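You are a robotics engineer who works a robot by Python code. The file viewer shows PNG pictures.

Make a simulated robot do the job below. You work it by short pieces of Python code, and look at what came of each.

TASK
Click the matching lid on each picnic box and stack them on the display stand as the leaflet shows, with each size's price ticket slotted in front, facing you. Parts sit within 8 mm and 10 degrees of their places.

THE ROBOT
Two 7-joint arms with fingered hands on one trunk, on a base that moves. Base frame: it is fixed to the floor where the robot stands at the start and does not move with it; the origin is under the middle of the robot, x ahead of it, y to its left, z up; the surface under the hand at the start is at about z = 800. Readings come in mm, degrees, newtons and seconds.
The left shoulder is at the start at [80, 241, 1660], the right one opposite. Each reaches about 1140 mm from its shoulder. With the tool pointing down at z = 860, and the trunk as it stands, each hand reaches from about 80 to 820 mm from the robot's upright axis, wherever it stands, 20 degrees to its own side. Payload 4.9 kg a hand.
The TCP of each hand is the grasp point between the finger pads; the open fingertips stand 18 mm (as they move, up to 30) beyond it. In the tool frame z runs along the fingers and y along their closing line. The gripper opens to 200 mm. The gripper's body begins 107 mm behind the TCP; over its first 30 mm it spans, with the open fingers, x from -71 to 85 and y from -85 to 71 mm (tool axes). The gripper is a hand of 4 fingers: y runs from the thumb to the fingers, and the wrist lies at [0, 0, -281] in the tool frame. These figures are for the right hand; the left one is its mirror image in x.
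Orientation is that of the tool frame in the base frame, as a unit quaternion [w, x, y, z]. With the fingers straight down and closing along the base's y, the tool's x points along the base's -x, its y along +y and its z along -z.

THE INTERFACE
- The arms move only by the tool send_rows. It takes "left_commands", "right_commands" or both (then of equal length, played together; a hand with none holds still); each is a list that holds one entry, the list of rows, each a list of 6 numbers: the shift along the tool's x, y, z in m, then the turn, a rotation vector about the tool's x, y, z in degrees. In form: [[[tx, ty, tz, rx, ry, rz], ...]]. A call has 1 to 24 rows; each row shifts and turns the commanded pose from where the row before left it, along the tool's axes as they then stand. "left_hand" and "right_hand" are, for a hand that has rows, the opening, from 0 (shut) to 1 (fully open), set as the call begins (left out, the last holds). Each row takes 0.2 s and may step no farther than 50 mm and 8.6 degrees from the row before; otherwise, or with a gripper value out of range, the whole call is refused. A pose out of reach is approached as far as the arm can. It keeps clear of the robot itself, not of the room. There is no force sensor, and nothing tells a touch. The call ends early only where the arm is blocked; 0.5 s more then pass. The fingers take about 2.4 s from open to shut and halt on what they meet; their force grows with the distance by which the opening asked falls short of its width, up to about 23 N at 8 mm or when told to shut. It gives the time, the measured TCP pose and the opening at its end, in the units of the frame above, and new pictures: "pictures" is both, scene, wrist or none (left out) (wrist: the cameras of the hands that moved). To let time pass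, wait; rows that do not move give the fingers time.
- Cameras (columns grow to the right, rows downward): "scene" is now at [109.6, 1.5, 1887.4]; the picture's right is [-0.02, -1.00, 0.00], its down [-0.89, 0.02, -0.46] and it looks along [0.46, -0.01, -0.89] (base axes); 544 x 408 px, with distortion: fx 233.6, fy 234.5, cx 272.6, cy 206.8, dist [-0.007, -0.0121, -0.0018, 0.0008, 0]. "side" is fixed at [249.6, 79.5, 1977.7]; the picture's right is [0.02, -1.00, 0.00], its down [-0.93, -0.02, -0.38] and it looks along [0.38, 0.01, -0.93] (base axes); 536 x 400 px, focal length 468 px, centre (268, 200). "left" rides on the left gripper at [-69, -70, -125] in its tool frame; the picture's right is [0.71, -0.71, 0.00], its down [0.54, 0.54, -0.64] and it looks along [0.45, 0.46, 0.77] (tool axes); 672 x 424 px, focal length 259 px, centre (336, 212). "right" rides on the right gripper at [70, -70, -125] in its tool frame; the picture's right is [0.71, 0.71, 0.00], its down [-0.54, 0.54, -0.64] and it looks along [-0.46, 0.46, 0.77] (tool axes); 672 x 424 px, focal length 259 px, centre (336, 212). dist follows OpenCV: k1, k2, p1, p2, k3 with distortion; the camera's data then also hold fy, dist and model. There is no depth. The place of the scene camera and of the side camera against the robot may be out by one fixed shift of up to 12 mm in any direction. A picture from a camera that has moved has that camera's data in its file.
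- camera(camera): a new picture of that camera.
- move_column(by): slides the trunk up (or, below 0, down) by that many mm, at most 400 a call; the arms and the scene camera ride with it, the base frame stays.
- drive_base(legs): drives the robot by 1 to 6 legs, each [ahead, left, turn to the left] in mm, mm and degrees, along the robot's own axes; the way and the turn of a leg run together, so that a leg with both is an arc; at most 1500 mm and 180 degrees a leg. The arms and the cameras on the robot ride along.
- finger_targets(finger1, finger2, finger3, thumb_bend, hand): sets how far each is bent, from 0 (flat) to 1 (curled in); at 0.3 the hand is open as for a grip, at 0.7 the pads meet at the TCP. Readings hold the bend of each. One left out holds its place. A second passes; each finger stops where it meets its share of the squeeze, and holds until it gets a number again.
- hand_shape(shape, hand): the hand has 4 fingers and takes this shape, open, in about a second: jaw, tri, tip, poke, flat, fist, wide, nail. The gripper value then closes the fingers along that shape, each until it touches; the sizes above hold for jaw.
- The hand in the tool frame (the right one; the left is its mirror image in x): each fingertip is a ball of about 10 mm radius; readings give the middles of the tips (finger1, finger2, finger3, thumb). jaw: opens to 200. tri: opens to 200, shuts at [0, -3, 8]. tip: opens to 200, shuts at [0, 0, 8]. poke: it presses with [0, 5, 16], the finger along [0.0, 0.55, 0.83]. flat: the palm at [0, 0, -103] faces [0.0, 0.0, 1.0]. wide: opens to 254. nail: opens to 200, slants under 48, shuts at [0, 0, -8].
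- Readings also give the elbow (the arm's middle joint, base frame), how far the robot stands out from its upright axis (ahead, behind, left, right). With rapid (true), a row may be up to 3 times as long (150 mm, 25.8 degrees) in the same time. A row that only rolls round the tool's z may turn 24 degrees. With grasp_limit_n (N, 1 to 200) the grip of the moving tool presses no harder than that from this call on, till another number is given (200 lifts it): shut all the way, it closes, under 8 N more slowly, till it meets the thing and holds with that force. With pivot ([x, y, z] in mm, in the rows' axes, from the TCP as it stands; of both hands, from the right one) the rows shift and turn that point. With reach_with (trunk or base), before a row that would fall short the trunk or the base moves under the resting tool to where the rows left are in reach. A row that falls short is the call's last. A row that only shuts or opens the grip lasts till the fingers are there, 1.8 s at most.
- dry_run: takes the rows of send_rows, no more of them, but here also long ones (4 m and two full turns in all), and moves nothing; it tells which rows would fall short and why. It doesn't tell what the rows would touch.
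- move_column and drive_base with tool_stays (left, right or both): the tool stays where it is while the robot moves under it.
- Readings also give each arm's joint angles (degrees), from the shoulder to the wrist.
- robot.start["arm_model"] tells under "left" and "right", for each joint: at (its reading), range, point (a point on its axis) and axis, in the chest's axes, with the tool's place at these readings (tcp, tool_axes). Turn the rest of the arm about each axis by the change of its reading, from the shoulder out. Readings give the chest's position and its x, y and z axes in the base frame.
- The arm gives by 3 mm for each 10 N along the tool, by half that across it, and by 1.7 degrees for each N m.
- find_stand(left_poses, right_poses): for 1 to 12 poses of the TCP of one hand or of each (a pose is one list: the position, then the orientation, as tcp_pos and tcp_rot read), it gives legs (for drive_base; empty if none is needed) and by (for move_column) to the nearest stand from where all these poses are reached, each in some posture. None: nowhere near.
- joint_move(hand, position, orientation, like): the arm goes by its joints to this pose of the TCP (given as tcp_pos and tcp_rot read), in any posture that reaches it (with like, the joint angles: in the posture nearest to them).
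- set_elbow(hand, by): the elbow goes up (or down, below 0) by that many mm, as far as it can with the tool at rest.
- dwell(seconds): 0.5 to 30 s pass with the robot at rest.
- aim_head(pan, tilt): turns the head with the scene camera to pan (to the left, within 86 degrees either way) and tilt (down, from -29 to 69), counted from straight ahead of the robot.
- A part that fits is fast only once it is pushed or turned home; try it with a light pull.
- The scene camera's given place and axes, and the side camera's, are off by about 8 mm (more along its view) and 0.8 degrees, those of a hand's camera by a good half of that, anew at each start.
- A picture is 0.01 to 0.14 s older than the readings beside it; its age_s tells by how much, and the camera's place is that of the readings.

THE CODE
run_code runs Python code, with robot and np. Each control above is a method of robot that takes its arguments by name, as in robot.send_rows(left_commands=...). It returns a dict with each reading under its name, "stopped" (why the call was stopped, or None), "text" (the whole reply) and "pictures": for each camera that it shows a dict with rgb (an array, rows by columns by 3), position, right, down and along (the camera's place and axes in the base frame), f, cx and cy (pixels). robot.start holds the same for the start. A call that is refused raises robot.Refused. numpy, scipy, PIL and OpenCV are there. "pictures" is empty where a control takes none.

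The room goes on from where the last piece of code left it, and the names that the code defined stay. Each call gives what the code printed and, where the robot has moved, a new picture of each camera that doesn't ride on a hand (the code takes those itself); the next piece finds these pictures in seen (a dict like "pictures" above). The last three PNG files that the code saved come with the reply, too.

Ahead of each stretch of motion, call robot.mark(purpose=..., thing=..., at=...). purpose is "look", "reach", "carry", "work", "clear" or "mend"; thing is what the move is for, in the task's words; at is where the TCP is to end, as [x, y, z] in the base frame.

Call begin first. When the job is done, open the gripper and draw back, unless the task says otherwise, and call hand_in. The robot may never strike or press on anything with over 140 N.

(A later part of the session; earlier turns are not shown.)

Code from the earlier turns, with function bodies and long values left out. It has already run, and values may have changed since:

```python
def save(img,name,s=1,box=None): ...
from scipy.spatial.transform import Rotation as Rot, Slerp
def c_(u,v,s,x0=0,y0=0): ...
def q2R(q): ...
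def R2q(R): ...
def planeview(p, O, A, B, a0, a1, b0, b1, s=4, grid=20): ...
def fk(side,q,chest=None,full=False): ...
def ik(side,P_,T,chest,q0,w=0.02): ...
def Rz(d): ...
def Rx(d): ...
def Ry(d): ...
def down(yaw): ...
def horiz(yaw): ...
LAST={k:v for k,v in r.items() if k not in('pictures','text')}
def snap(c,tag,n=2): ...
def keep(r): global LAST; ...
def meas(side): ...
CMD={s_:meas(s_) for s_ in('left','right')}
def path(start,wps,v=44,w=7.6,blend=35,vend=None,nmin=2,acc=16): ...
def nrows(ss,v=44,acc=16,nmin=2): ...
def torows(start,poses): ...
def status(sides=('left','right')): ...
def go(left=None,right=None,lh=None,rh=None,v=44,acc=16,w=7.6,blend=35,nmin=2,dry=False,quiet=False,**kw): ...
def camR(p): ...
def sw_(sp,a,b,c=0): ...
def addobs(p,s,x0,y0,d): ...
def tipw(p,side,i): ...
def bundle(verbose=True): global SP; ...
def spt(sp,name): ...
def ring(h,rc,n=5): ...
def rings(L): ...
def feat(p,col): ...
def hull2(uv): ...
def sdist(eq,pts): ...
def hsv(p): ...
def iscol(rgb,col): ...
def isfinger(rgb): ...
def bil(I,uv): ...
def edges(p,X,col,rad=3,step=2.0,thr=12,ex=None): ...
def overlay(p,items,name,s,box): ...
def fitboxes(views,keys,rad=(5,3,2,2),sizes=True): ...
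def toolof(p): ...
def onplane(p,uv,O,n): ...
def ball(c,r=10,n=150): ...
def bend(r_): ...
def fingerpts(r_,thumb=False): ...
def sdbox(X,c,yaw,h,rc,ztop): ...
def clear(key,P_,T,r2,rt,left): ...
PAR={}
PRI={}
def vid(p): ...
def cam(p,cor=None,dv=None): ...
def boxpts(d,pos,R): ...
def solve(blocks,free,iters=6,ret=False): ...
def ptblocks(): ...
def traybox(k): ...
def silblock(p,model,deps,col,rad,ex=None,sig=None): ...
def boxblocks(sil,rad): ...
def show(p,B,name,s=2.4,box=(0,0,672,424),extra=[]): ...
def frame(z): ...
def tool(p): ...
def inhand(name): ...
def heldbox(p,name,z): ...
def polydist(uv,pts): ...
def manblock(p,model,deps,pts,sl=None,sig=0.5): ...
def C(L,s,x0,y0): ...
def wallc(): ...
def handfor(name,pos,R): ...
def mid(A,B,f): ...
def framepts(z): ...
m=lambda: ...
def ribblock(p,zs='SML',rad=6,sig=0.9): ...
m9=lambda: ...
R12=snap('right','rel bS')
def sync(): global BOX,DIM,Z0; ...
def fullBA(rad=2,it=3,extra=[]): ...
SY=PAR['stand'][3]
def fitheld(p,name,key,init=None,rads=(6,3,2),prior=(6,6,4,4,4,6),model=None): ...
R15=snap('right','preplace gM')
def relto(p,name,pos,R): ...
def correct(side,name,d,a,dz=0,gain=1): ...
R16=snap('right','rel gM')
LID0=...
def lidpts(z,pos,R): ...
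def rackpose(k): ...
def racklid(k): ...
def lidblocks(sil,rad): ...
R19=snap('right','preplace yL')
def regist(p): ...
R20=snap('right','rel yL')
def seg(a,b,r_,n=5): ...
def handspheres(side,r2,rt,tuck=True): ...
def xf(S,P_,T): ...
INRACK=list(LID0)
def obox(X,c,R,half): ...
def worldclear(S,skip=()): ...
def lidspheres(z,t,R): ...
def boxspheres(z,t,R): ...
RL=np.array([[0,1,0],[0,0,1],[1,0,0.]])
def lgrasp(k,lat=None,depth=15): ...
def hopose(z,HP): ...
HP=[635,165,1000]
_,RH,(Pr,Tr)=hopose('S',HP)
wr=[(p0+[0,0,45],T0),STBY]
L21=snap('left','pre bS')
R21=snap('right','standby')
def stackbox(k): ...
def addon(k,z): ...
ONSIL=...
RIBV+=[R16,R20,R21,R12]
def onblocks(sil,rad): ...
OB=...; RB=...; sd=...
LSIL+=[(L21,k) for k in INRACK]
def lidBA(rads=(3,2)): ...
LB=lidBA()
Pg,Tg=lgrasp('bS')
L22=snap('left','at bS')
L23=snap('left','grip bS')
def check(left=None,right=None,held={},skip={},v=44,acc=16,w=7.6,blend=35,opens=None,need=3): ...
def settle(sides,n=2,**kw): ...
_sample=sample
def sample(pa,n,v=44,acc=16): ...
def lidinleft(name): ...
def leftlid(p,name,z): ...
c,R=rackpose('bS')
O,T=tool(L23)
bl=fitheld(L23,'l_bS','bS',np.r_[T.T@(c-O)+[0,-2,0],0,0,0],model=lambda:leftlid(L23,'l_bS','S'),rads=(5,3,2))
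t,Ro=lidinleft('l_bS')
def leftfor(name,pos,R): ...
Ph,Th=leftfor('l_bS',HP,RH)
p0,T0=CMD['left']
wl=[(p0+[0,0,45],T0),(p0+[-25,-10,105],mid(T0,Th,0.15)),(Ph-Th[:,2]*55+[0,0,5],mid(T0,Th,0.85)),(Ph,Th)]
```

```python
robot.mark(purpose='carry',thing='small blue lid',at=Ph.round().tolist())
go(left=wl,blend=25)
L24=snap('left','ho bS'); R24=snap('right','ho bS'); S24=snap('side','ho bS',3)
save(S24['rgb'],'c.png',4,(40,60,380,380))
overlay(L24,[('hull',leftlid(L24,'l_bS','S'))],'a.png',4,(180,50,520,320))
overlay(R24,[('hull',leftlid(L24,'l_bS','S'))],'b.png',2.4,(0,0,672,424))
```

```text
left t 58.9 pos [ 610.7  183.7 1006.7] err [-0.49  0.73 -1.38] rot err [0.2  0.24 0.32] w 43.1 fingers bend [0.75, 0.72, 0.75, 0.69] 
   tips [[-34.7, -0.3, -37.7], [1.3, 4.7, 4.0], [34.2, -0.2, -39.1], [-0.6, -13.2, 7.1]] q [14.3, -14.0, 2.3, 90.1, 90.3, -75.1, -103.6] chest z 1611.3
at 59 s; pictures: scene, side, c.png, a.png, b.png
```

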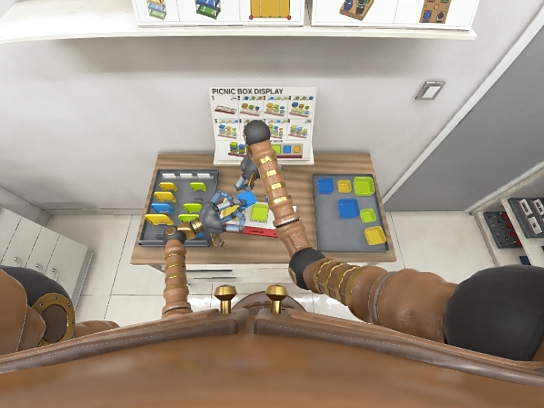

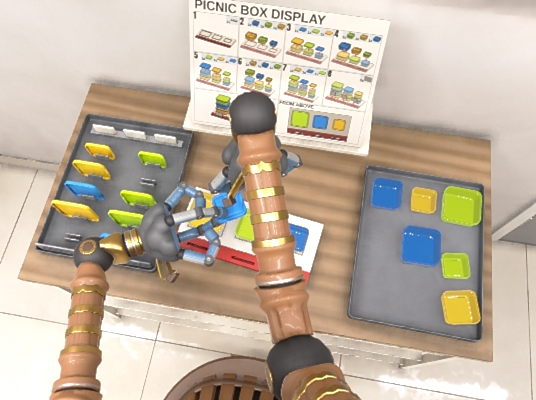

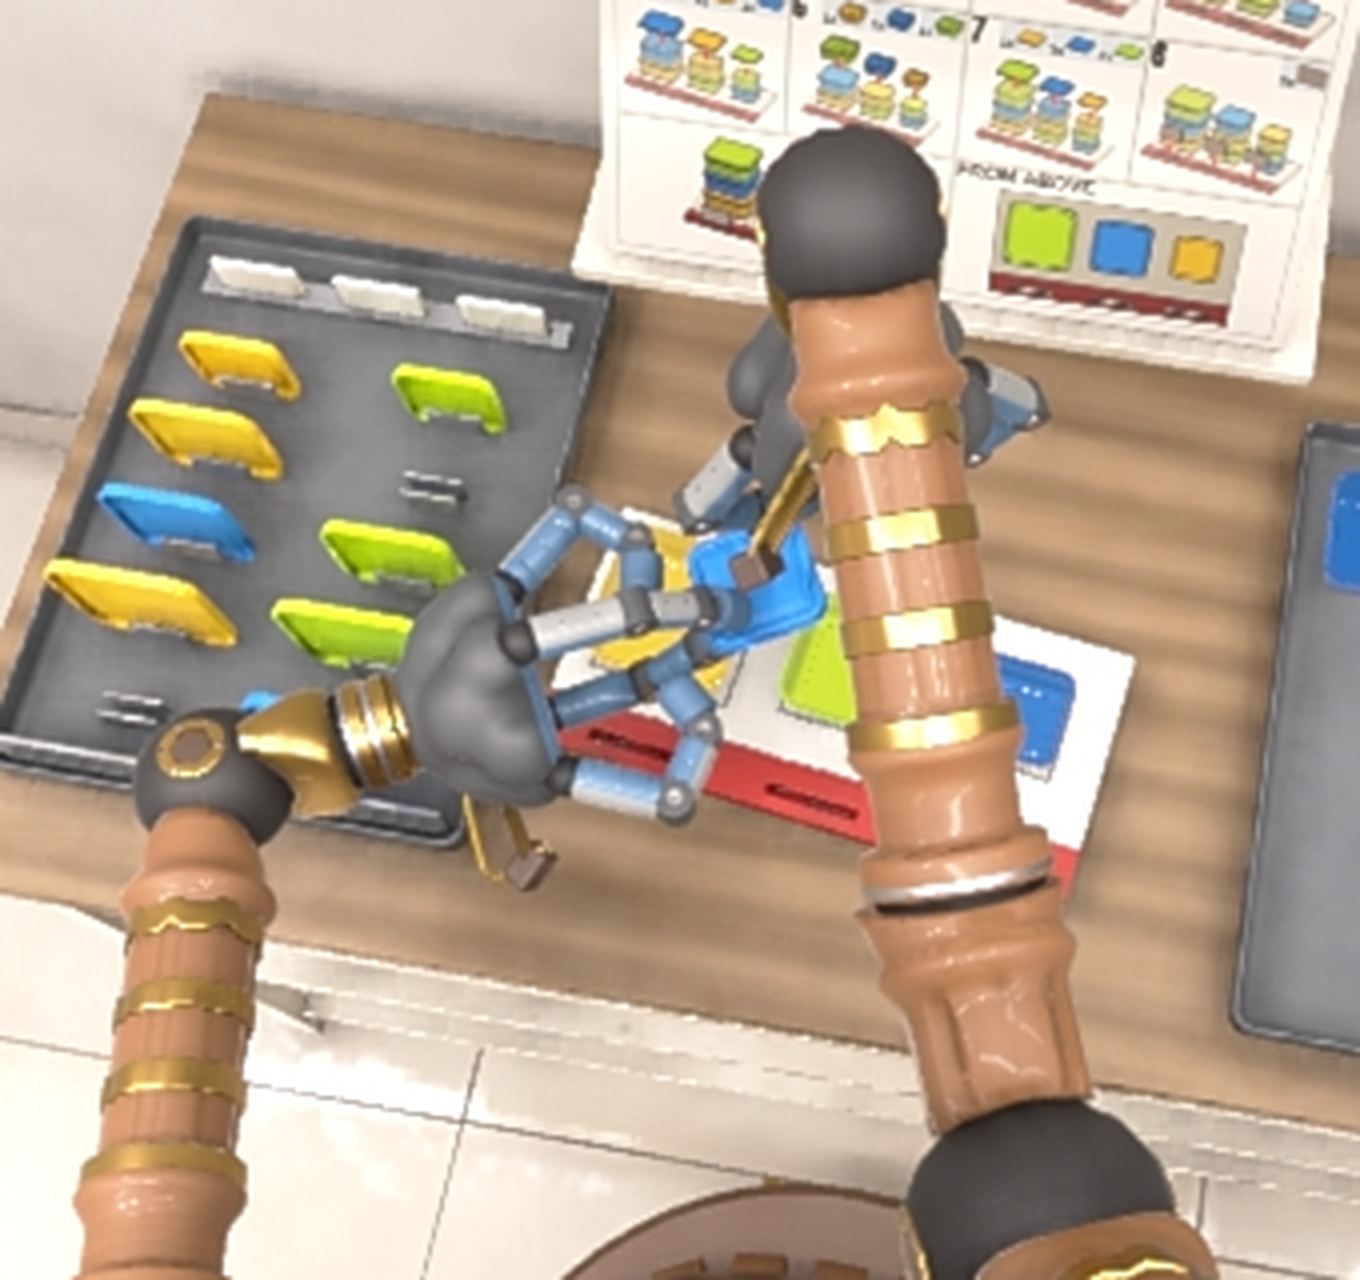

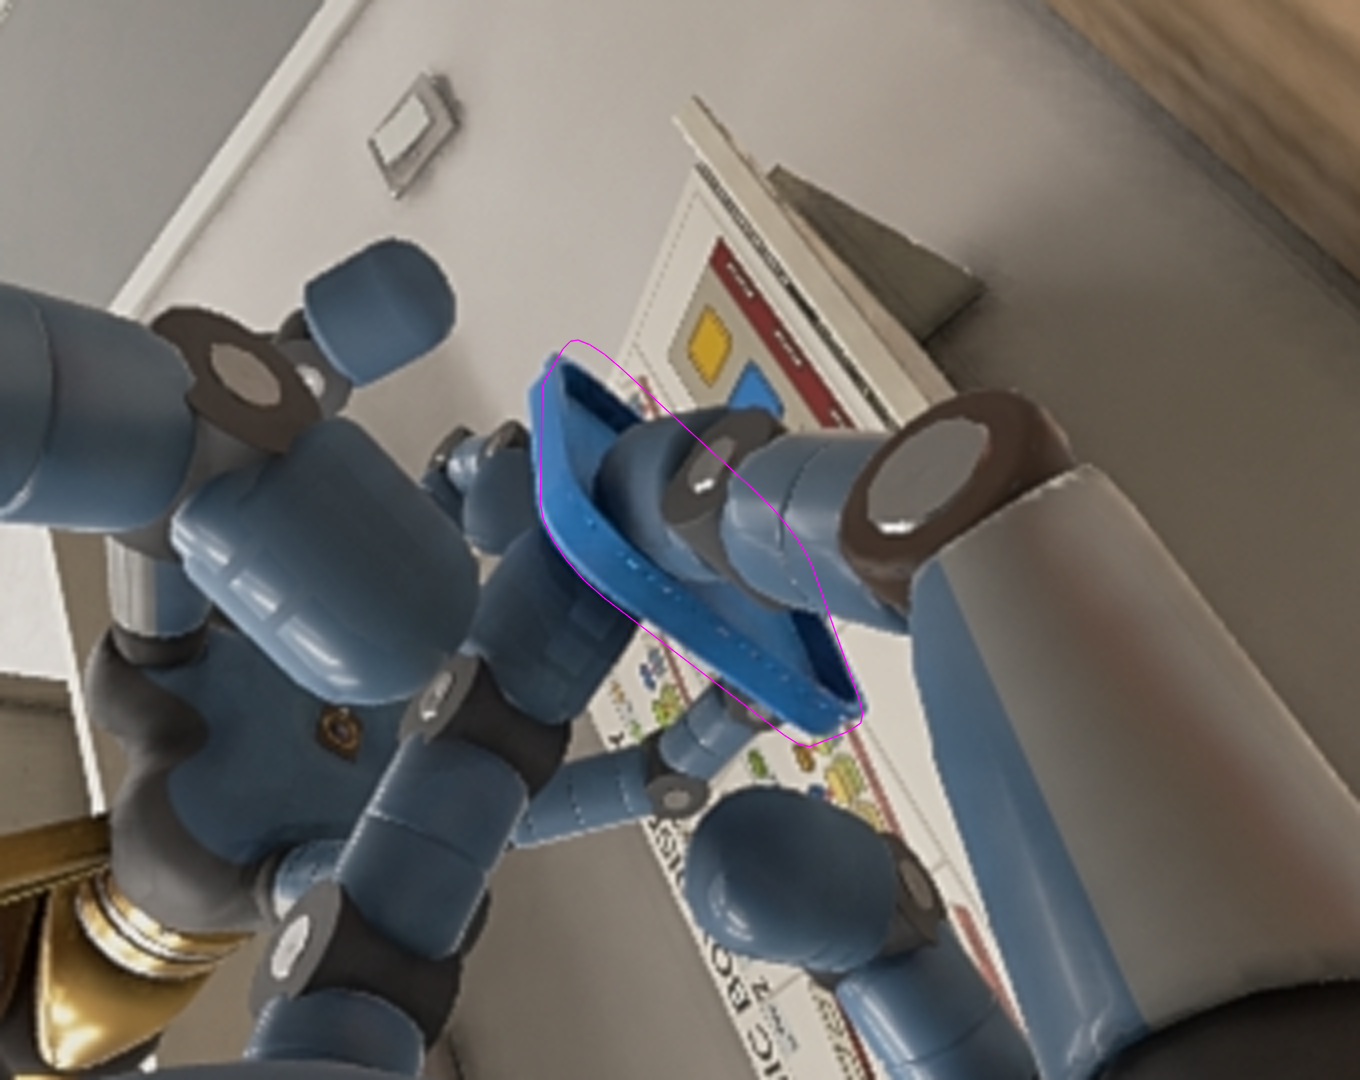

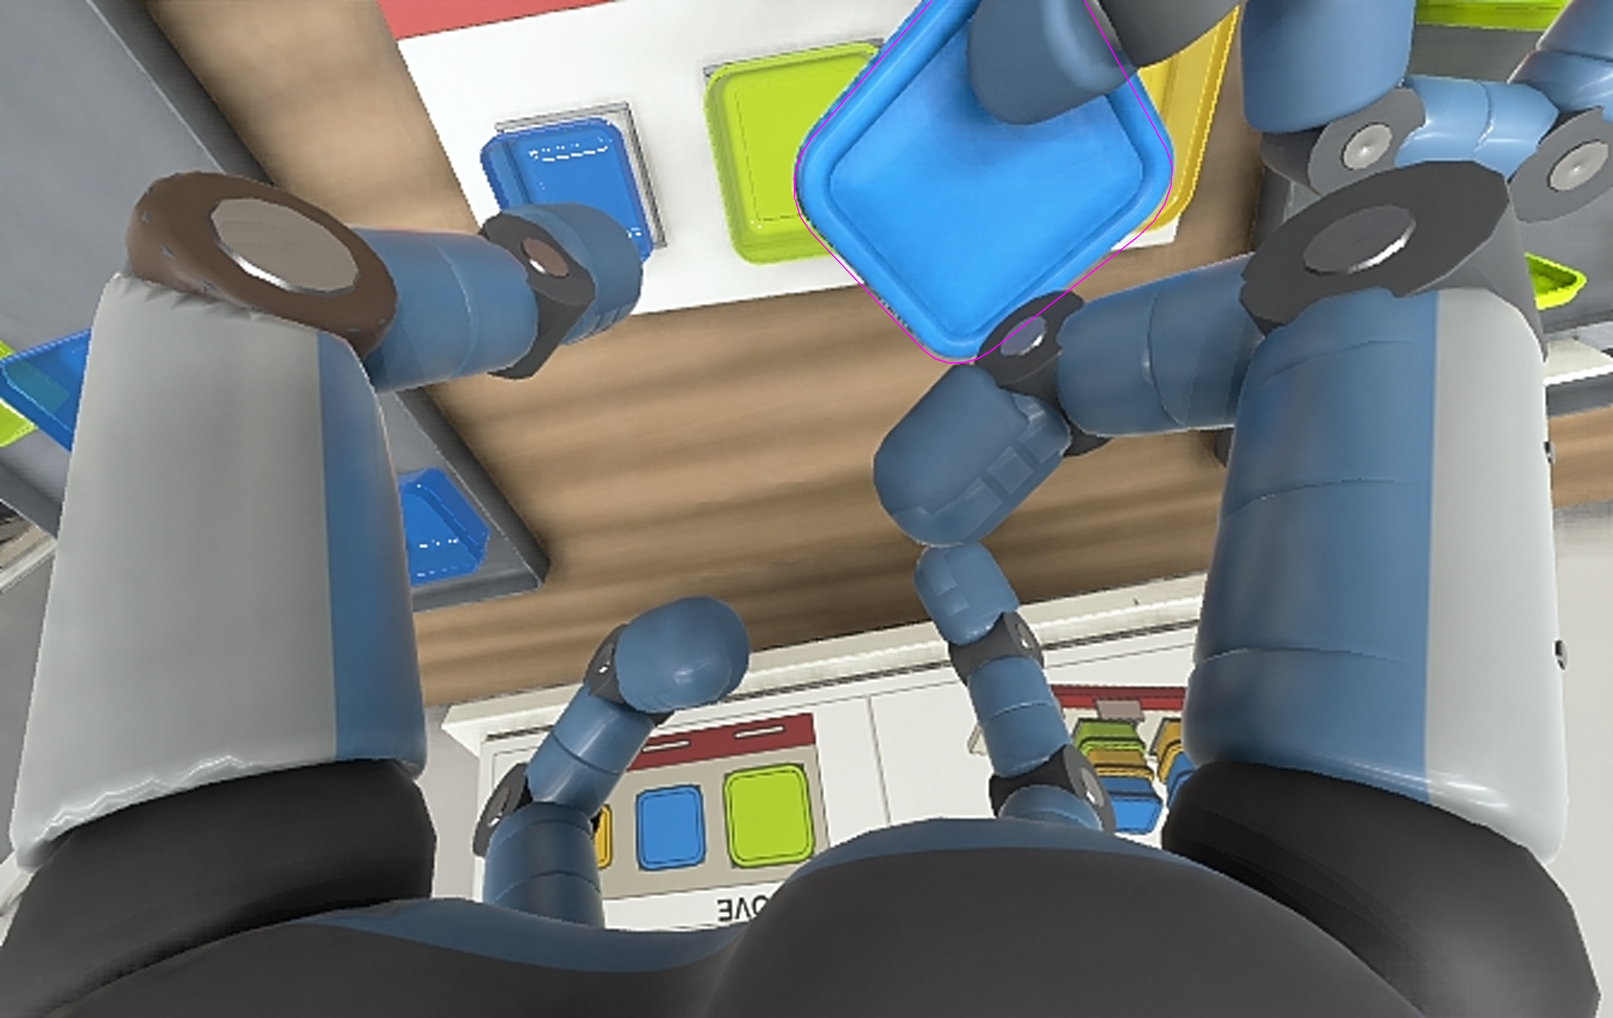

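```python
def fitleft(pl,pr,name,k,rads=(7,4,2.5,2)):
    m=lambda:leftlid(pl,name,k[1]); PRI[name]=(PAR[name].copy(),np.array([6,6,6,8,8,8.]))
    for rad in rads:
        B=[b for b in(silblock(pl,m,[name],k[0],rad),silblock(pr,m,[name],k[0],rad)) if b]
        B=[(b[0],b[1]+[vid(pl)],b[2]) for b in B]
        sd=solve(B,[name,vid(pl),vid(pr)],6)
    O,T=tool(pl); t,R=lidinleft(name)
    print(name,PAR[name],'+-',sd[name],[(len(b[0].e),np.median(np.abs(b[0]())).round(2)) for b in B],PAR[vid(pl)],PAR[vid(pr)])
    return B,O+T@t,T@R
B,c,R=fitleft(L24,R24,'l_bS','bS')
print(c,np.degrees(Rot.from_matrix(R@RH.T).as_rotvec()), 'left tool-cmd',tool(L24)[0]-CMD['left'][0],'right tool-cmd',tool(R24)[0]-CMD['right'][0])
show(L24,B,'a.png',5,(260,100,450,270)); show(R24,B,'b.png',5,(300,0,520,170))
Ph,Th=leftfor('l_bS',HP,RH)
wl=[(Ph,Th)]; wr=[(Pr+[0,0,14],Tr),(Pr,Tr)]
print(check(left=wl,right=wr,blend=14,acc=12))
print(check(left=wl,right=wr,blend=14,acc=12,opens={'left':[5,13],'right':[26,54]}))
```

```text
l_bS [14.55 -6.96 25.38 -7.12 -1.54 -2.15] +- [0.76 0.83 0.96 0.51 0.26 0.39] [(49, np.float64(0.25)), (161, np.float64(0.18))] [-0.26  0.4   0.42 -0.02 -0.02  0.  ] [ 0.27 -0.4  -0.43 -0.02 -0.01 -0.  ]
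[ 634.82  167.2  1000.46] [-3.9   0.9  -0.15] left tool-cmd [1.04 2.1  1.01] right tool-cmd [-0.89  0.53  0.88]
5 rows {'left': (74.2, 'lid_bL', 0.5), 'right': (94.0, 'leaflet', 0.5), 'hands': (-4.4, '((48), (52))', 5)}
False
5 rows {'left': (74.2, 'lid_bL', 0.5), 'right': (116.8, 'leaflet', 0.5), 'hands': (-4.4, '((48), (52))', 5)}
False
at 59 s; pictures: a.png, b.png
```

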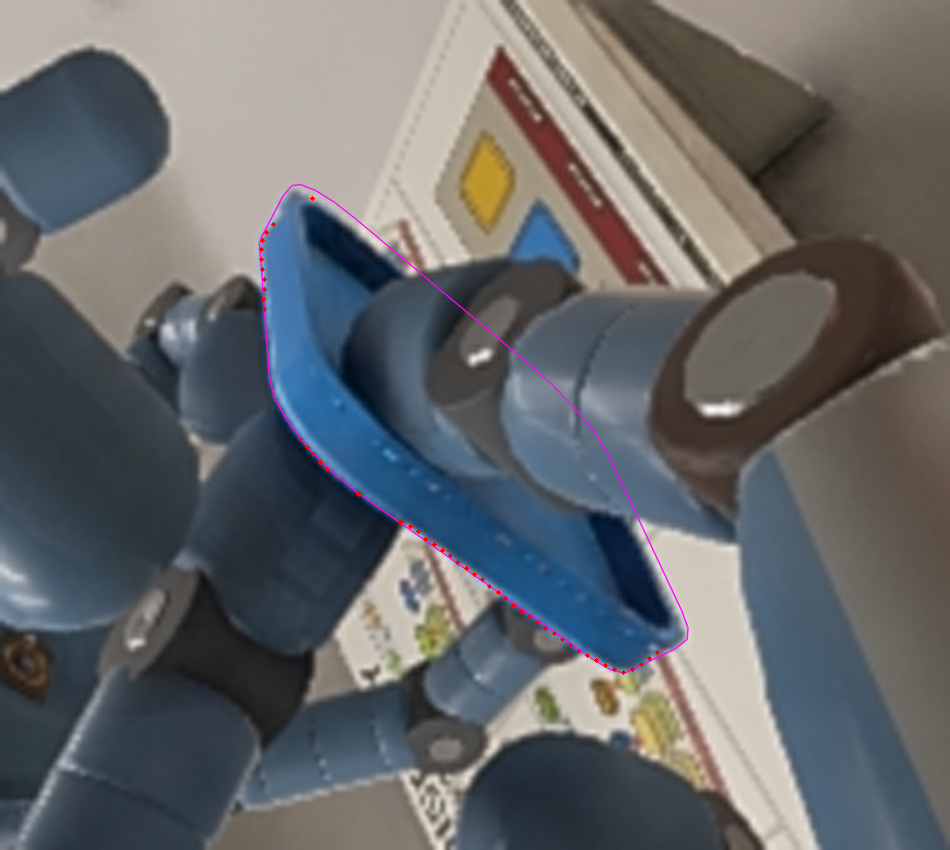

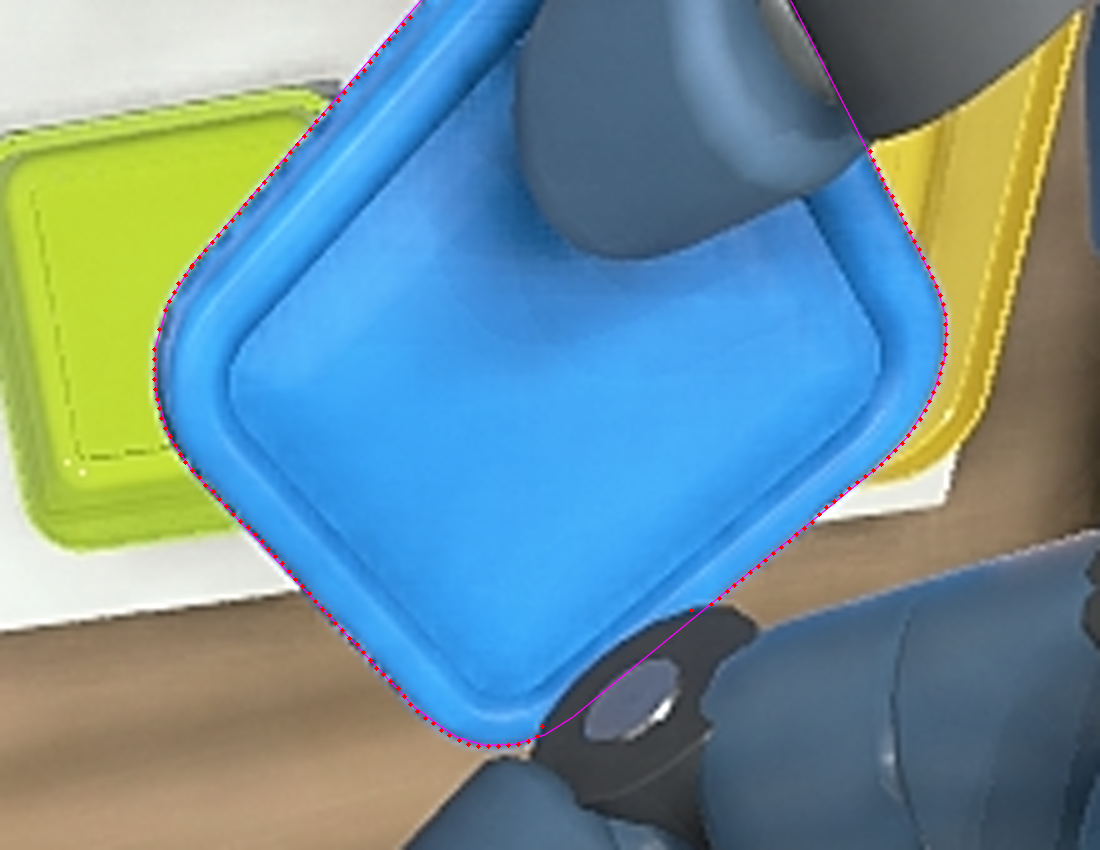

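```python
ECC={'S':14,'M':7,'L':0}
def rgrasp(z,c,R,tilt=13,zl=1.0):
    T=R@Ry(tilt)@down(90); return c+R@[0,ECC[z],zl]-8*T[:,2],T
Pr,Tr=rgrasp('S',c,R); print(Pr,Tr[:,2])
Pr=Pr-[-0.5,0.3,0.6]
wr=[(Pr+R@[10,0,14],Tr),(Pr,Tr)]
ok=check(right=wr,blend=12,acc=12) and check(right=wr,blend=12,acc=12,opens={'left':[5,13],'right':[26,54]})
print(ok)
if ok:
    robot.mark(purpose='reach',thing='small blue lid',at=Pr.round().tolist())
    go(right=wr,blend=12,acc=12)
    L25=snap('left','ho2 bS'); R25=snap('right','ho2 bS')
    B,c,R=fitleft(L25,R25,'l_bS','bS',rads=(3,2)); O,T=tool(R25)
    print('lid in right',T.T@(c-O),np.degrees(Rot.from_matrix(T.T@R@(down(90).T).T).as_rotvec()))
    show(L25,B,'a.png',4,(150,30,480,300)); show(R25,B,'b.png',4,(150,20,520,300))
```

```text
[ 648.74  170.84 1008.81] [-0.09  0.14 -0.99]
5 rows {'right': (93.6, 'leaflet', 0.5), 'hands': (9.6, '((10), (51))', 5)}
5 rows {'right': (116.4, 'leaflet', 0.5), 'hands': (8.0, '((24), (24))', 5)}
True
right t 60.3 pos [ 647.   170.6 1007.5] err [-2.24  0.06 -0.71] rot err [-0.29 -0.01 -0.23] w 70.3 fingers bend [0.75, 0.49, 0.75, 0.49] 
   tips [[34.9, 0.0, -38.6], [0.1, 62.1, 8.1], [-34.7, 0.3, -38.9], [0.1, -62.6, 8.5]] q [-47.6, 21.7, 24.1, 86.6, 0.5, -109.3, -3.7] chest z 1611.3
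l_bS [14.45 -5.46 26.25 -8.5  -1.75 -2.39] +- [0.86 0.97 1.01 0.77 0.3  0.37] [(39, np.float64(0.16)), (147, np.float64(0.08))] [ 0.53  0.76 -0.   -0.01  0.01  0.05] [-0.52 -0.77  0.02 -0.04  0.03 -0.02]
lid in right [ -0.55 -12.4    7.23] [ -0.27 -14.3   -0.09]
at 60 s; pictures: scene, side, a.png, b.png
```

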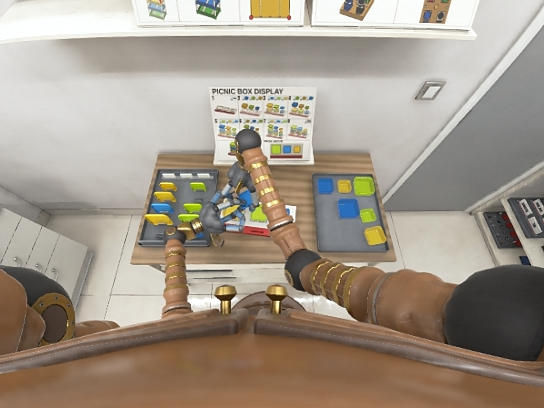

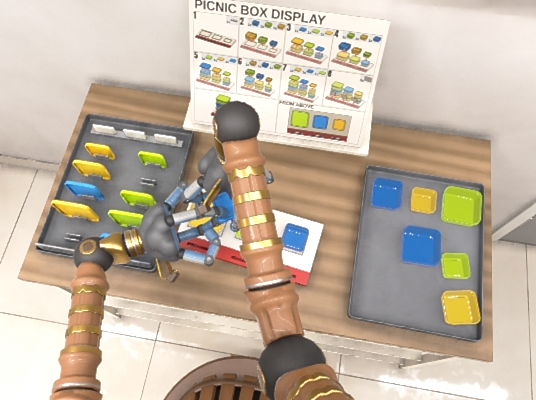

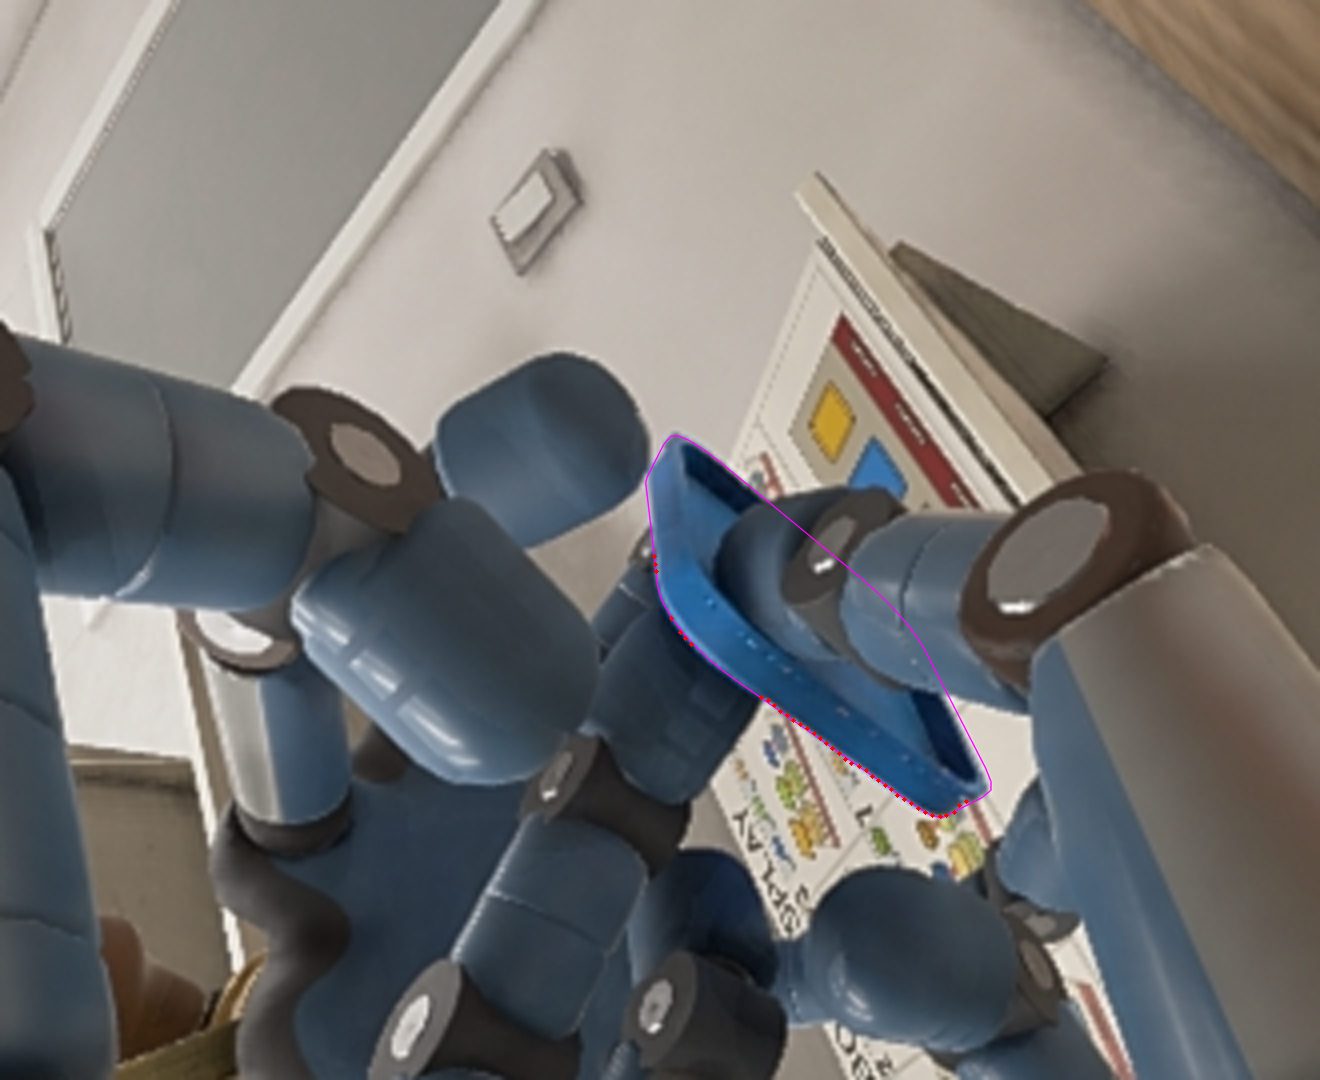

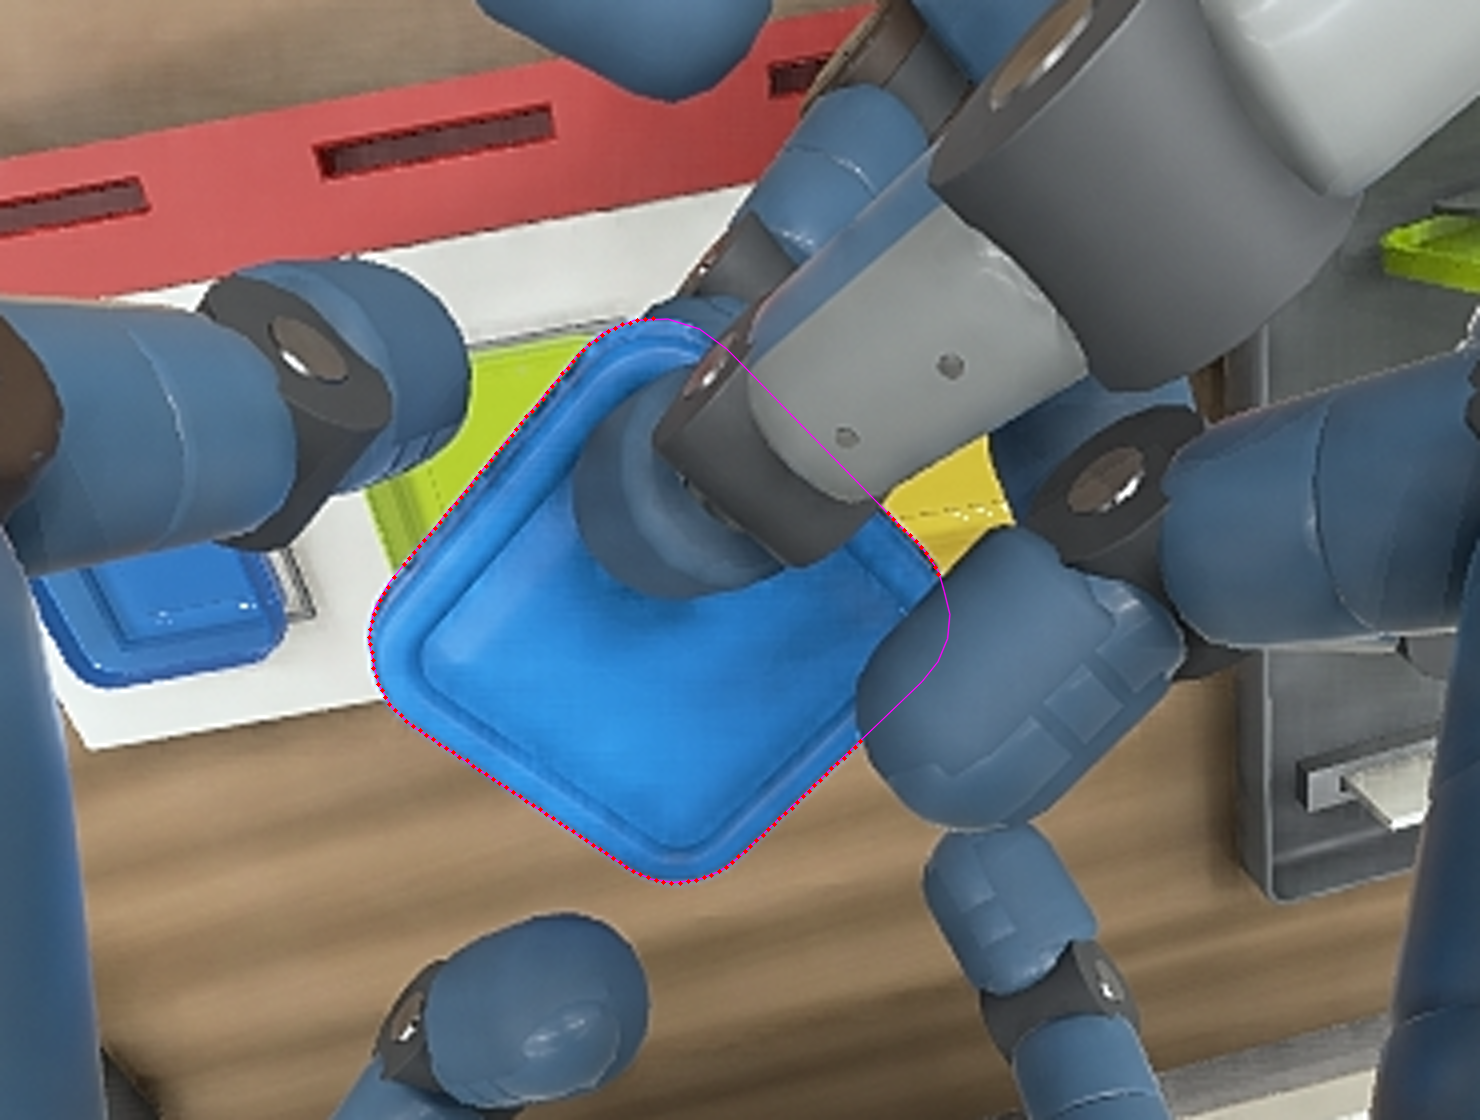

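```python
p0,T0=CMD['right']
go(right=[(p0+[0,0,1.6],T0)],nmin=1)
r=keep(robot.finger_targets(finger2=bend(20),thumb_bend=bend(52.7),hand='right')); status(['right','left'])
L26=snap('left','ho3 bS'); R26=snap('right','ho3 bS')
save(L26['rgb'],'a.png',4,(150,30,480,300)); save(R26['rgb'],'b.png',4,(150,20,520,300))
```

```text
right t 60.8 pos [ 649.1  170.7 1009.3] err [-0.14  0.16 -0.51] rot err [-0.1  -0.14 -0.24] w 70.3 fingers bend [0.75, 0.49, 0.75, 0.49] 
   tips [[34.9, 0.0, -38.6], [0.1, 62.1, 8.1], [-34.7, 0.3, -38.9], [0.1, -62.6, 8.5]] q [-47.5, 21.7, 24.1, 86.8, 0.5, -109.5, -3.8] chest z 1611.3
right t 62.1 pos [ 648.9  170.7 1009.4] err [-0.34  0.16 -0.41] rot err [-0.29 -0.01 -0.23] w 64.6 fingers bend [0.75, 0.55, 0.75, 0.53] 
   tips [[34.9, 0.0, -38.6], [0.4, 43.7, 13.4], [-34.7, 0.3, -38.9], [-0.1, -53.9, 7.0]] q [-47.5, 21.7, 24.1, 86.8, 0.5, -109.5, -3.8] chest z 1611.3
left t 62.1 pos [ 611.3  185.6 1006.4] err [ 0.11  2.63 -1.68] rot err [ 0.1  -0.11  0.31] w 43.1 fingers bend [0.75, 0.72, 0.75, 0.69] 
   tips [[-34.7, -0.3, -37.7], [1.3, 4.7, 4.0], [34.2, -0.2, -39.1], [-0.6, -13.2, 7.1]] q [14.4, -14.0, 2.2, 90.0, 90.6, -75.1, -104.0] chest z 1611.3
at 62 s; pictures: scene, side, a.png, b.png
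```

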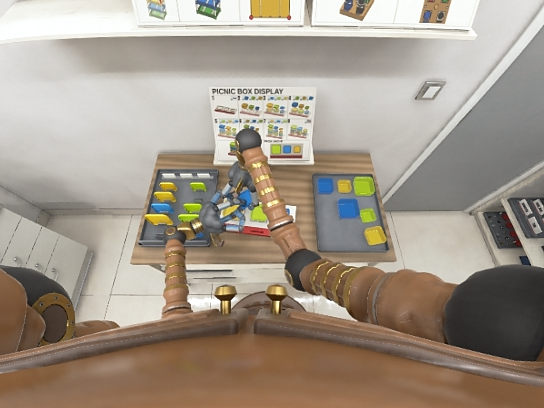

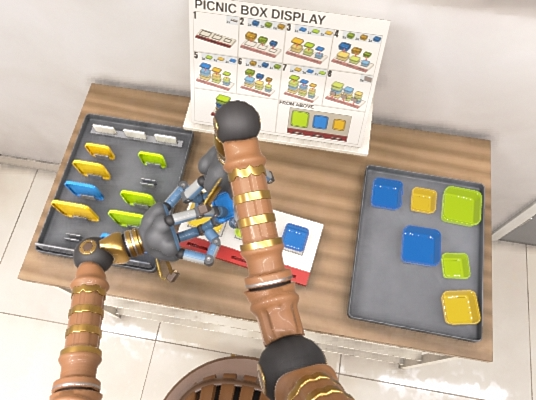

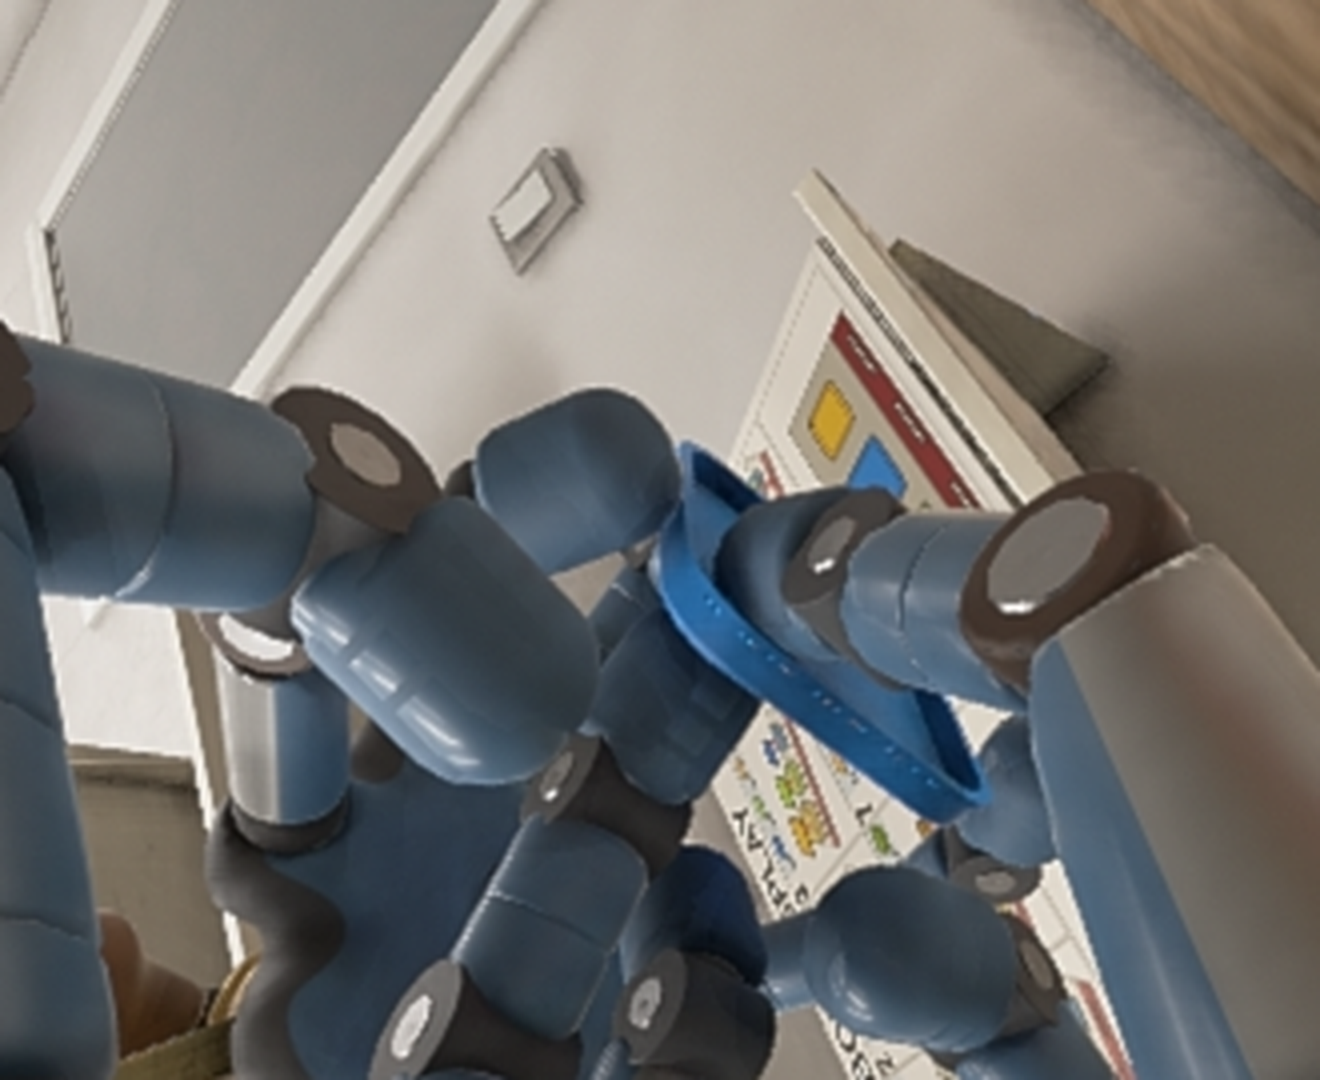

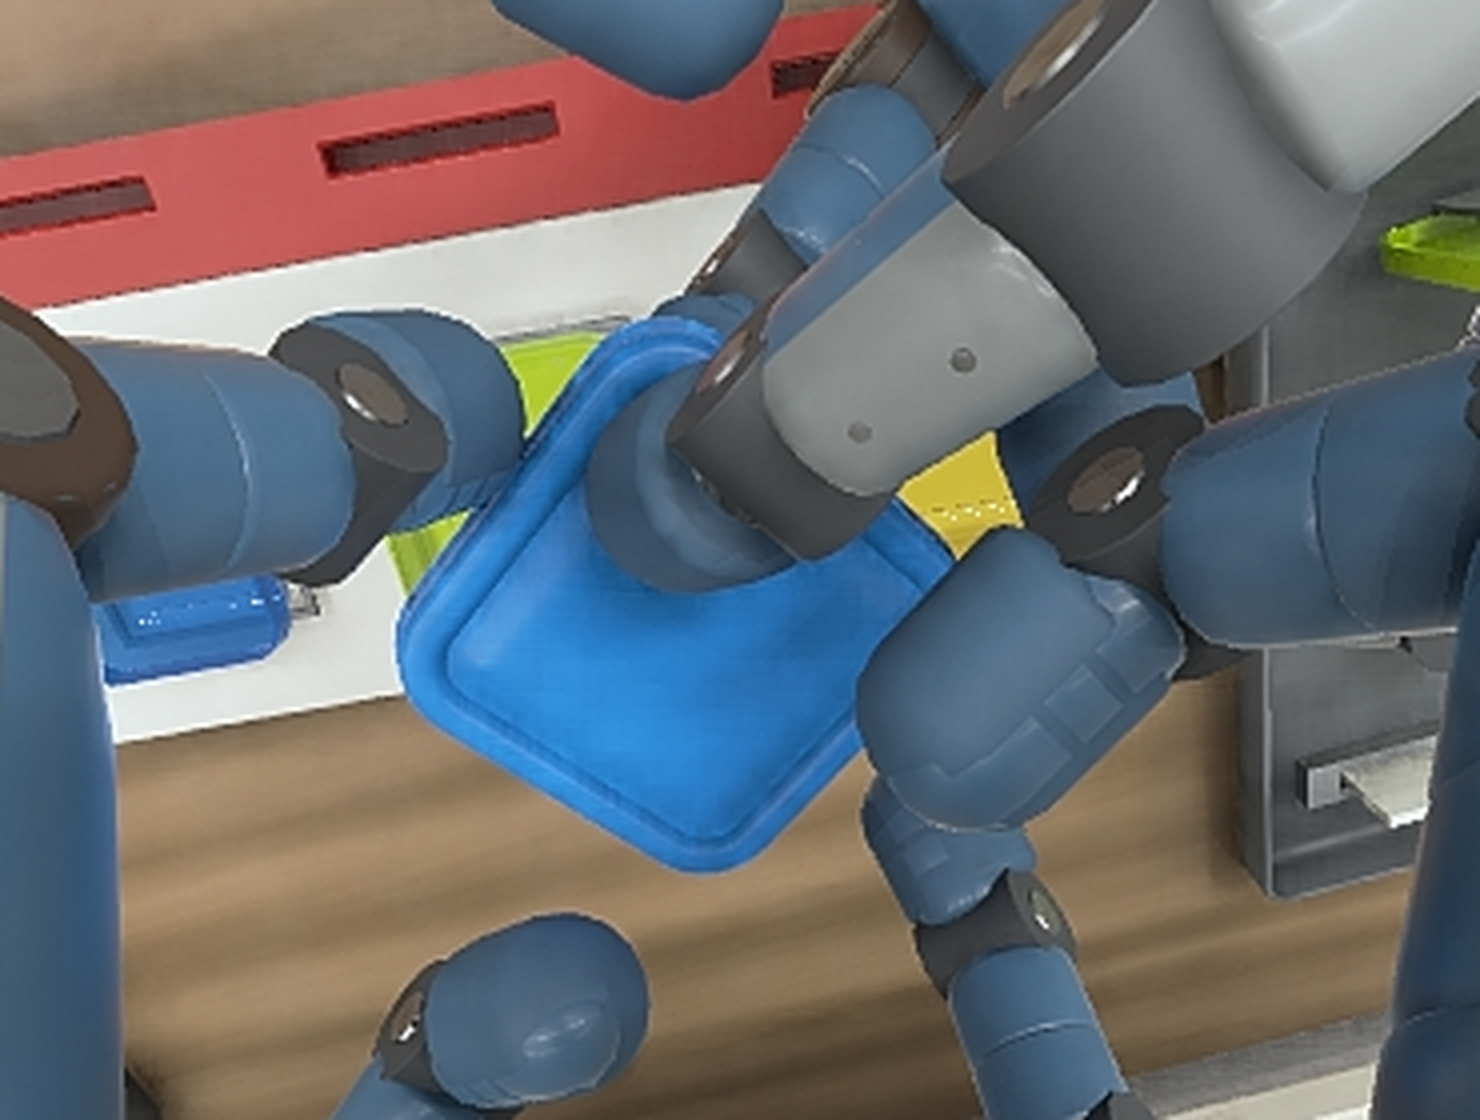

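```python
r=keep(robot.finger_targets(finger2=bend(33),hand='right')); status(['right'])
r=keep(robot.finger_targets(finger2=bend(22),hand='right')); status(['right'])
L27=snap('left','ho4 bS'); R27=snap('right','ho4 bS')
save(L27['rgb'],'a.png',4,(150,30,480,300)); save(R27['rgb'],'b.png',4,(150,20,520,300))
```

```text
right t 63.4 pos [ 649.   170.7 1009.6] err [-0.24  0.16 -0.21] rot err [-0.29 -0.01 -0.23] w 64.7 fingers bend [0.75, 0.6, 0.75, 0.53] 
   tips [[34.9, 0.0, -38.6], [-0.4, 34.2, 7.8], [-34.7, 0.3, -38.9], [0.3, -53.2, 9.3]] q [-47.5, 21.8, 24.1, 86.8, 0.5, -109.6, -3.8] chest z 1611.3
right t 64.7 pos [ 649.1  170.8 1009.5] err [-0.14  0.26 -0.31] rot err [-0.26 -0.17 -0.24] w 65.2 fingers bend [0.75, 0.6, 0.75, 0.52] 
   tips [[34.9, 0.0, -38.6], [-0.1, 30.1, 11.9], [-34.7, 0.3, -38.9], [0.4, -55.7, 8.1]] q [-47.5, 21.7, 24.1, 86.8, 0.5, -109.5, -3.8] chest z 1611.3
at 65 s; pictures: scene, side, a.png, b.png
```

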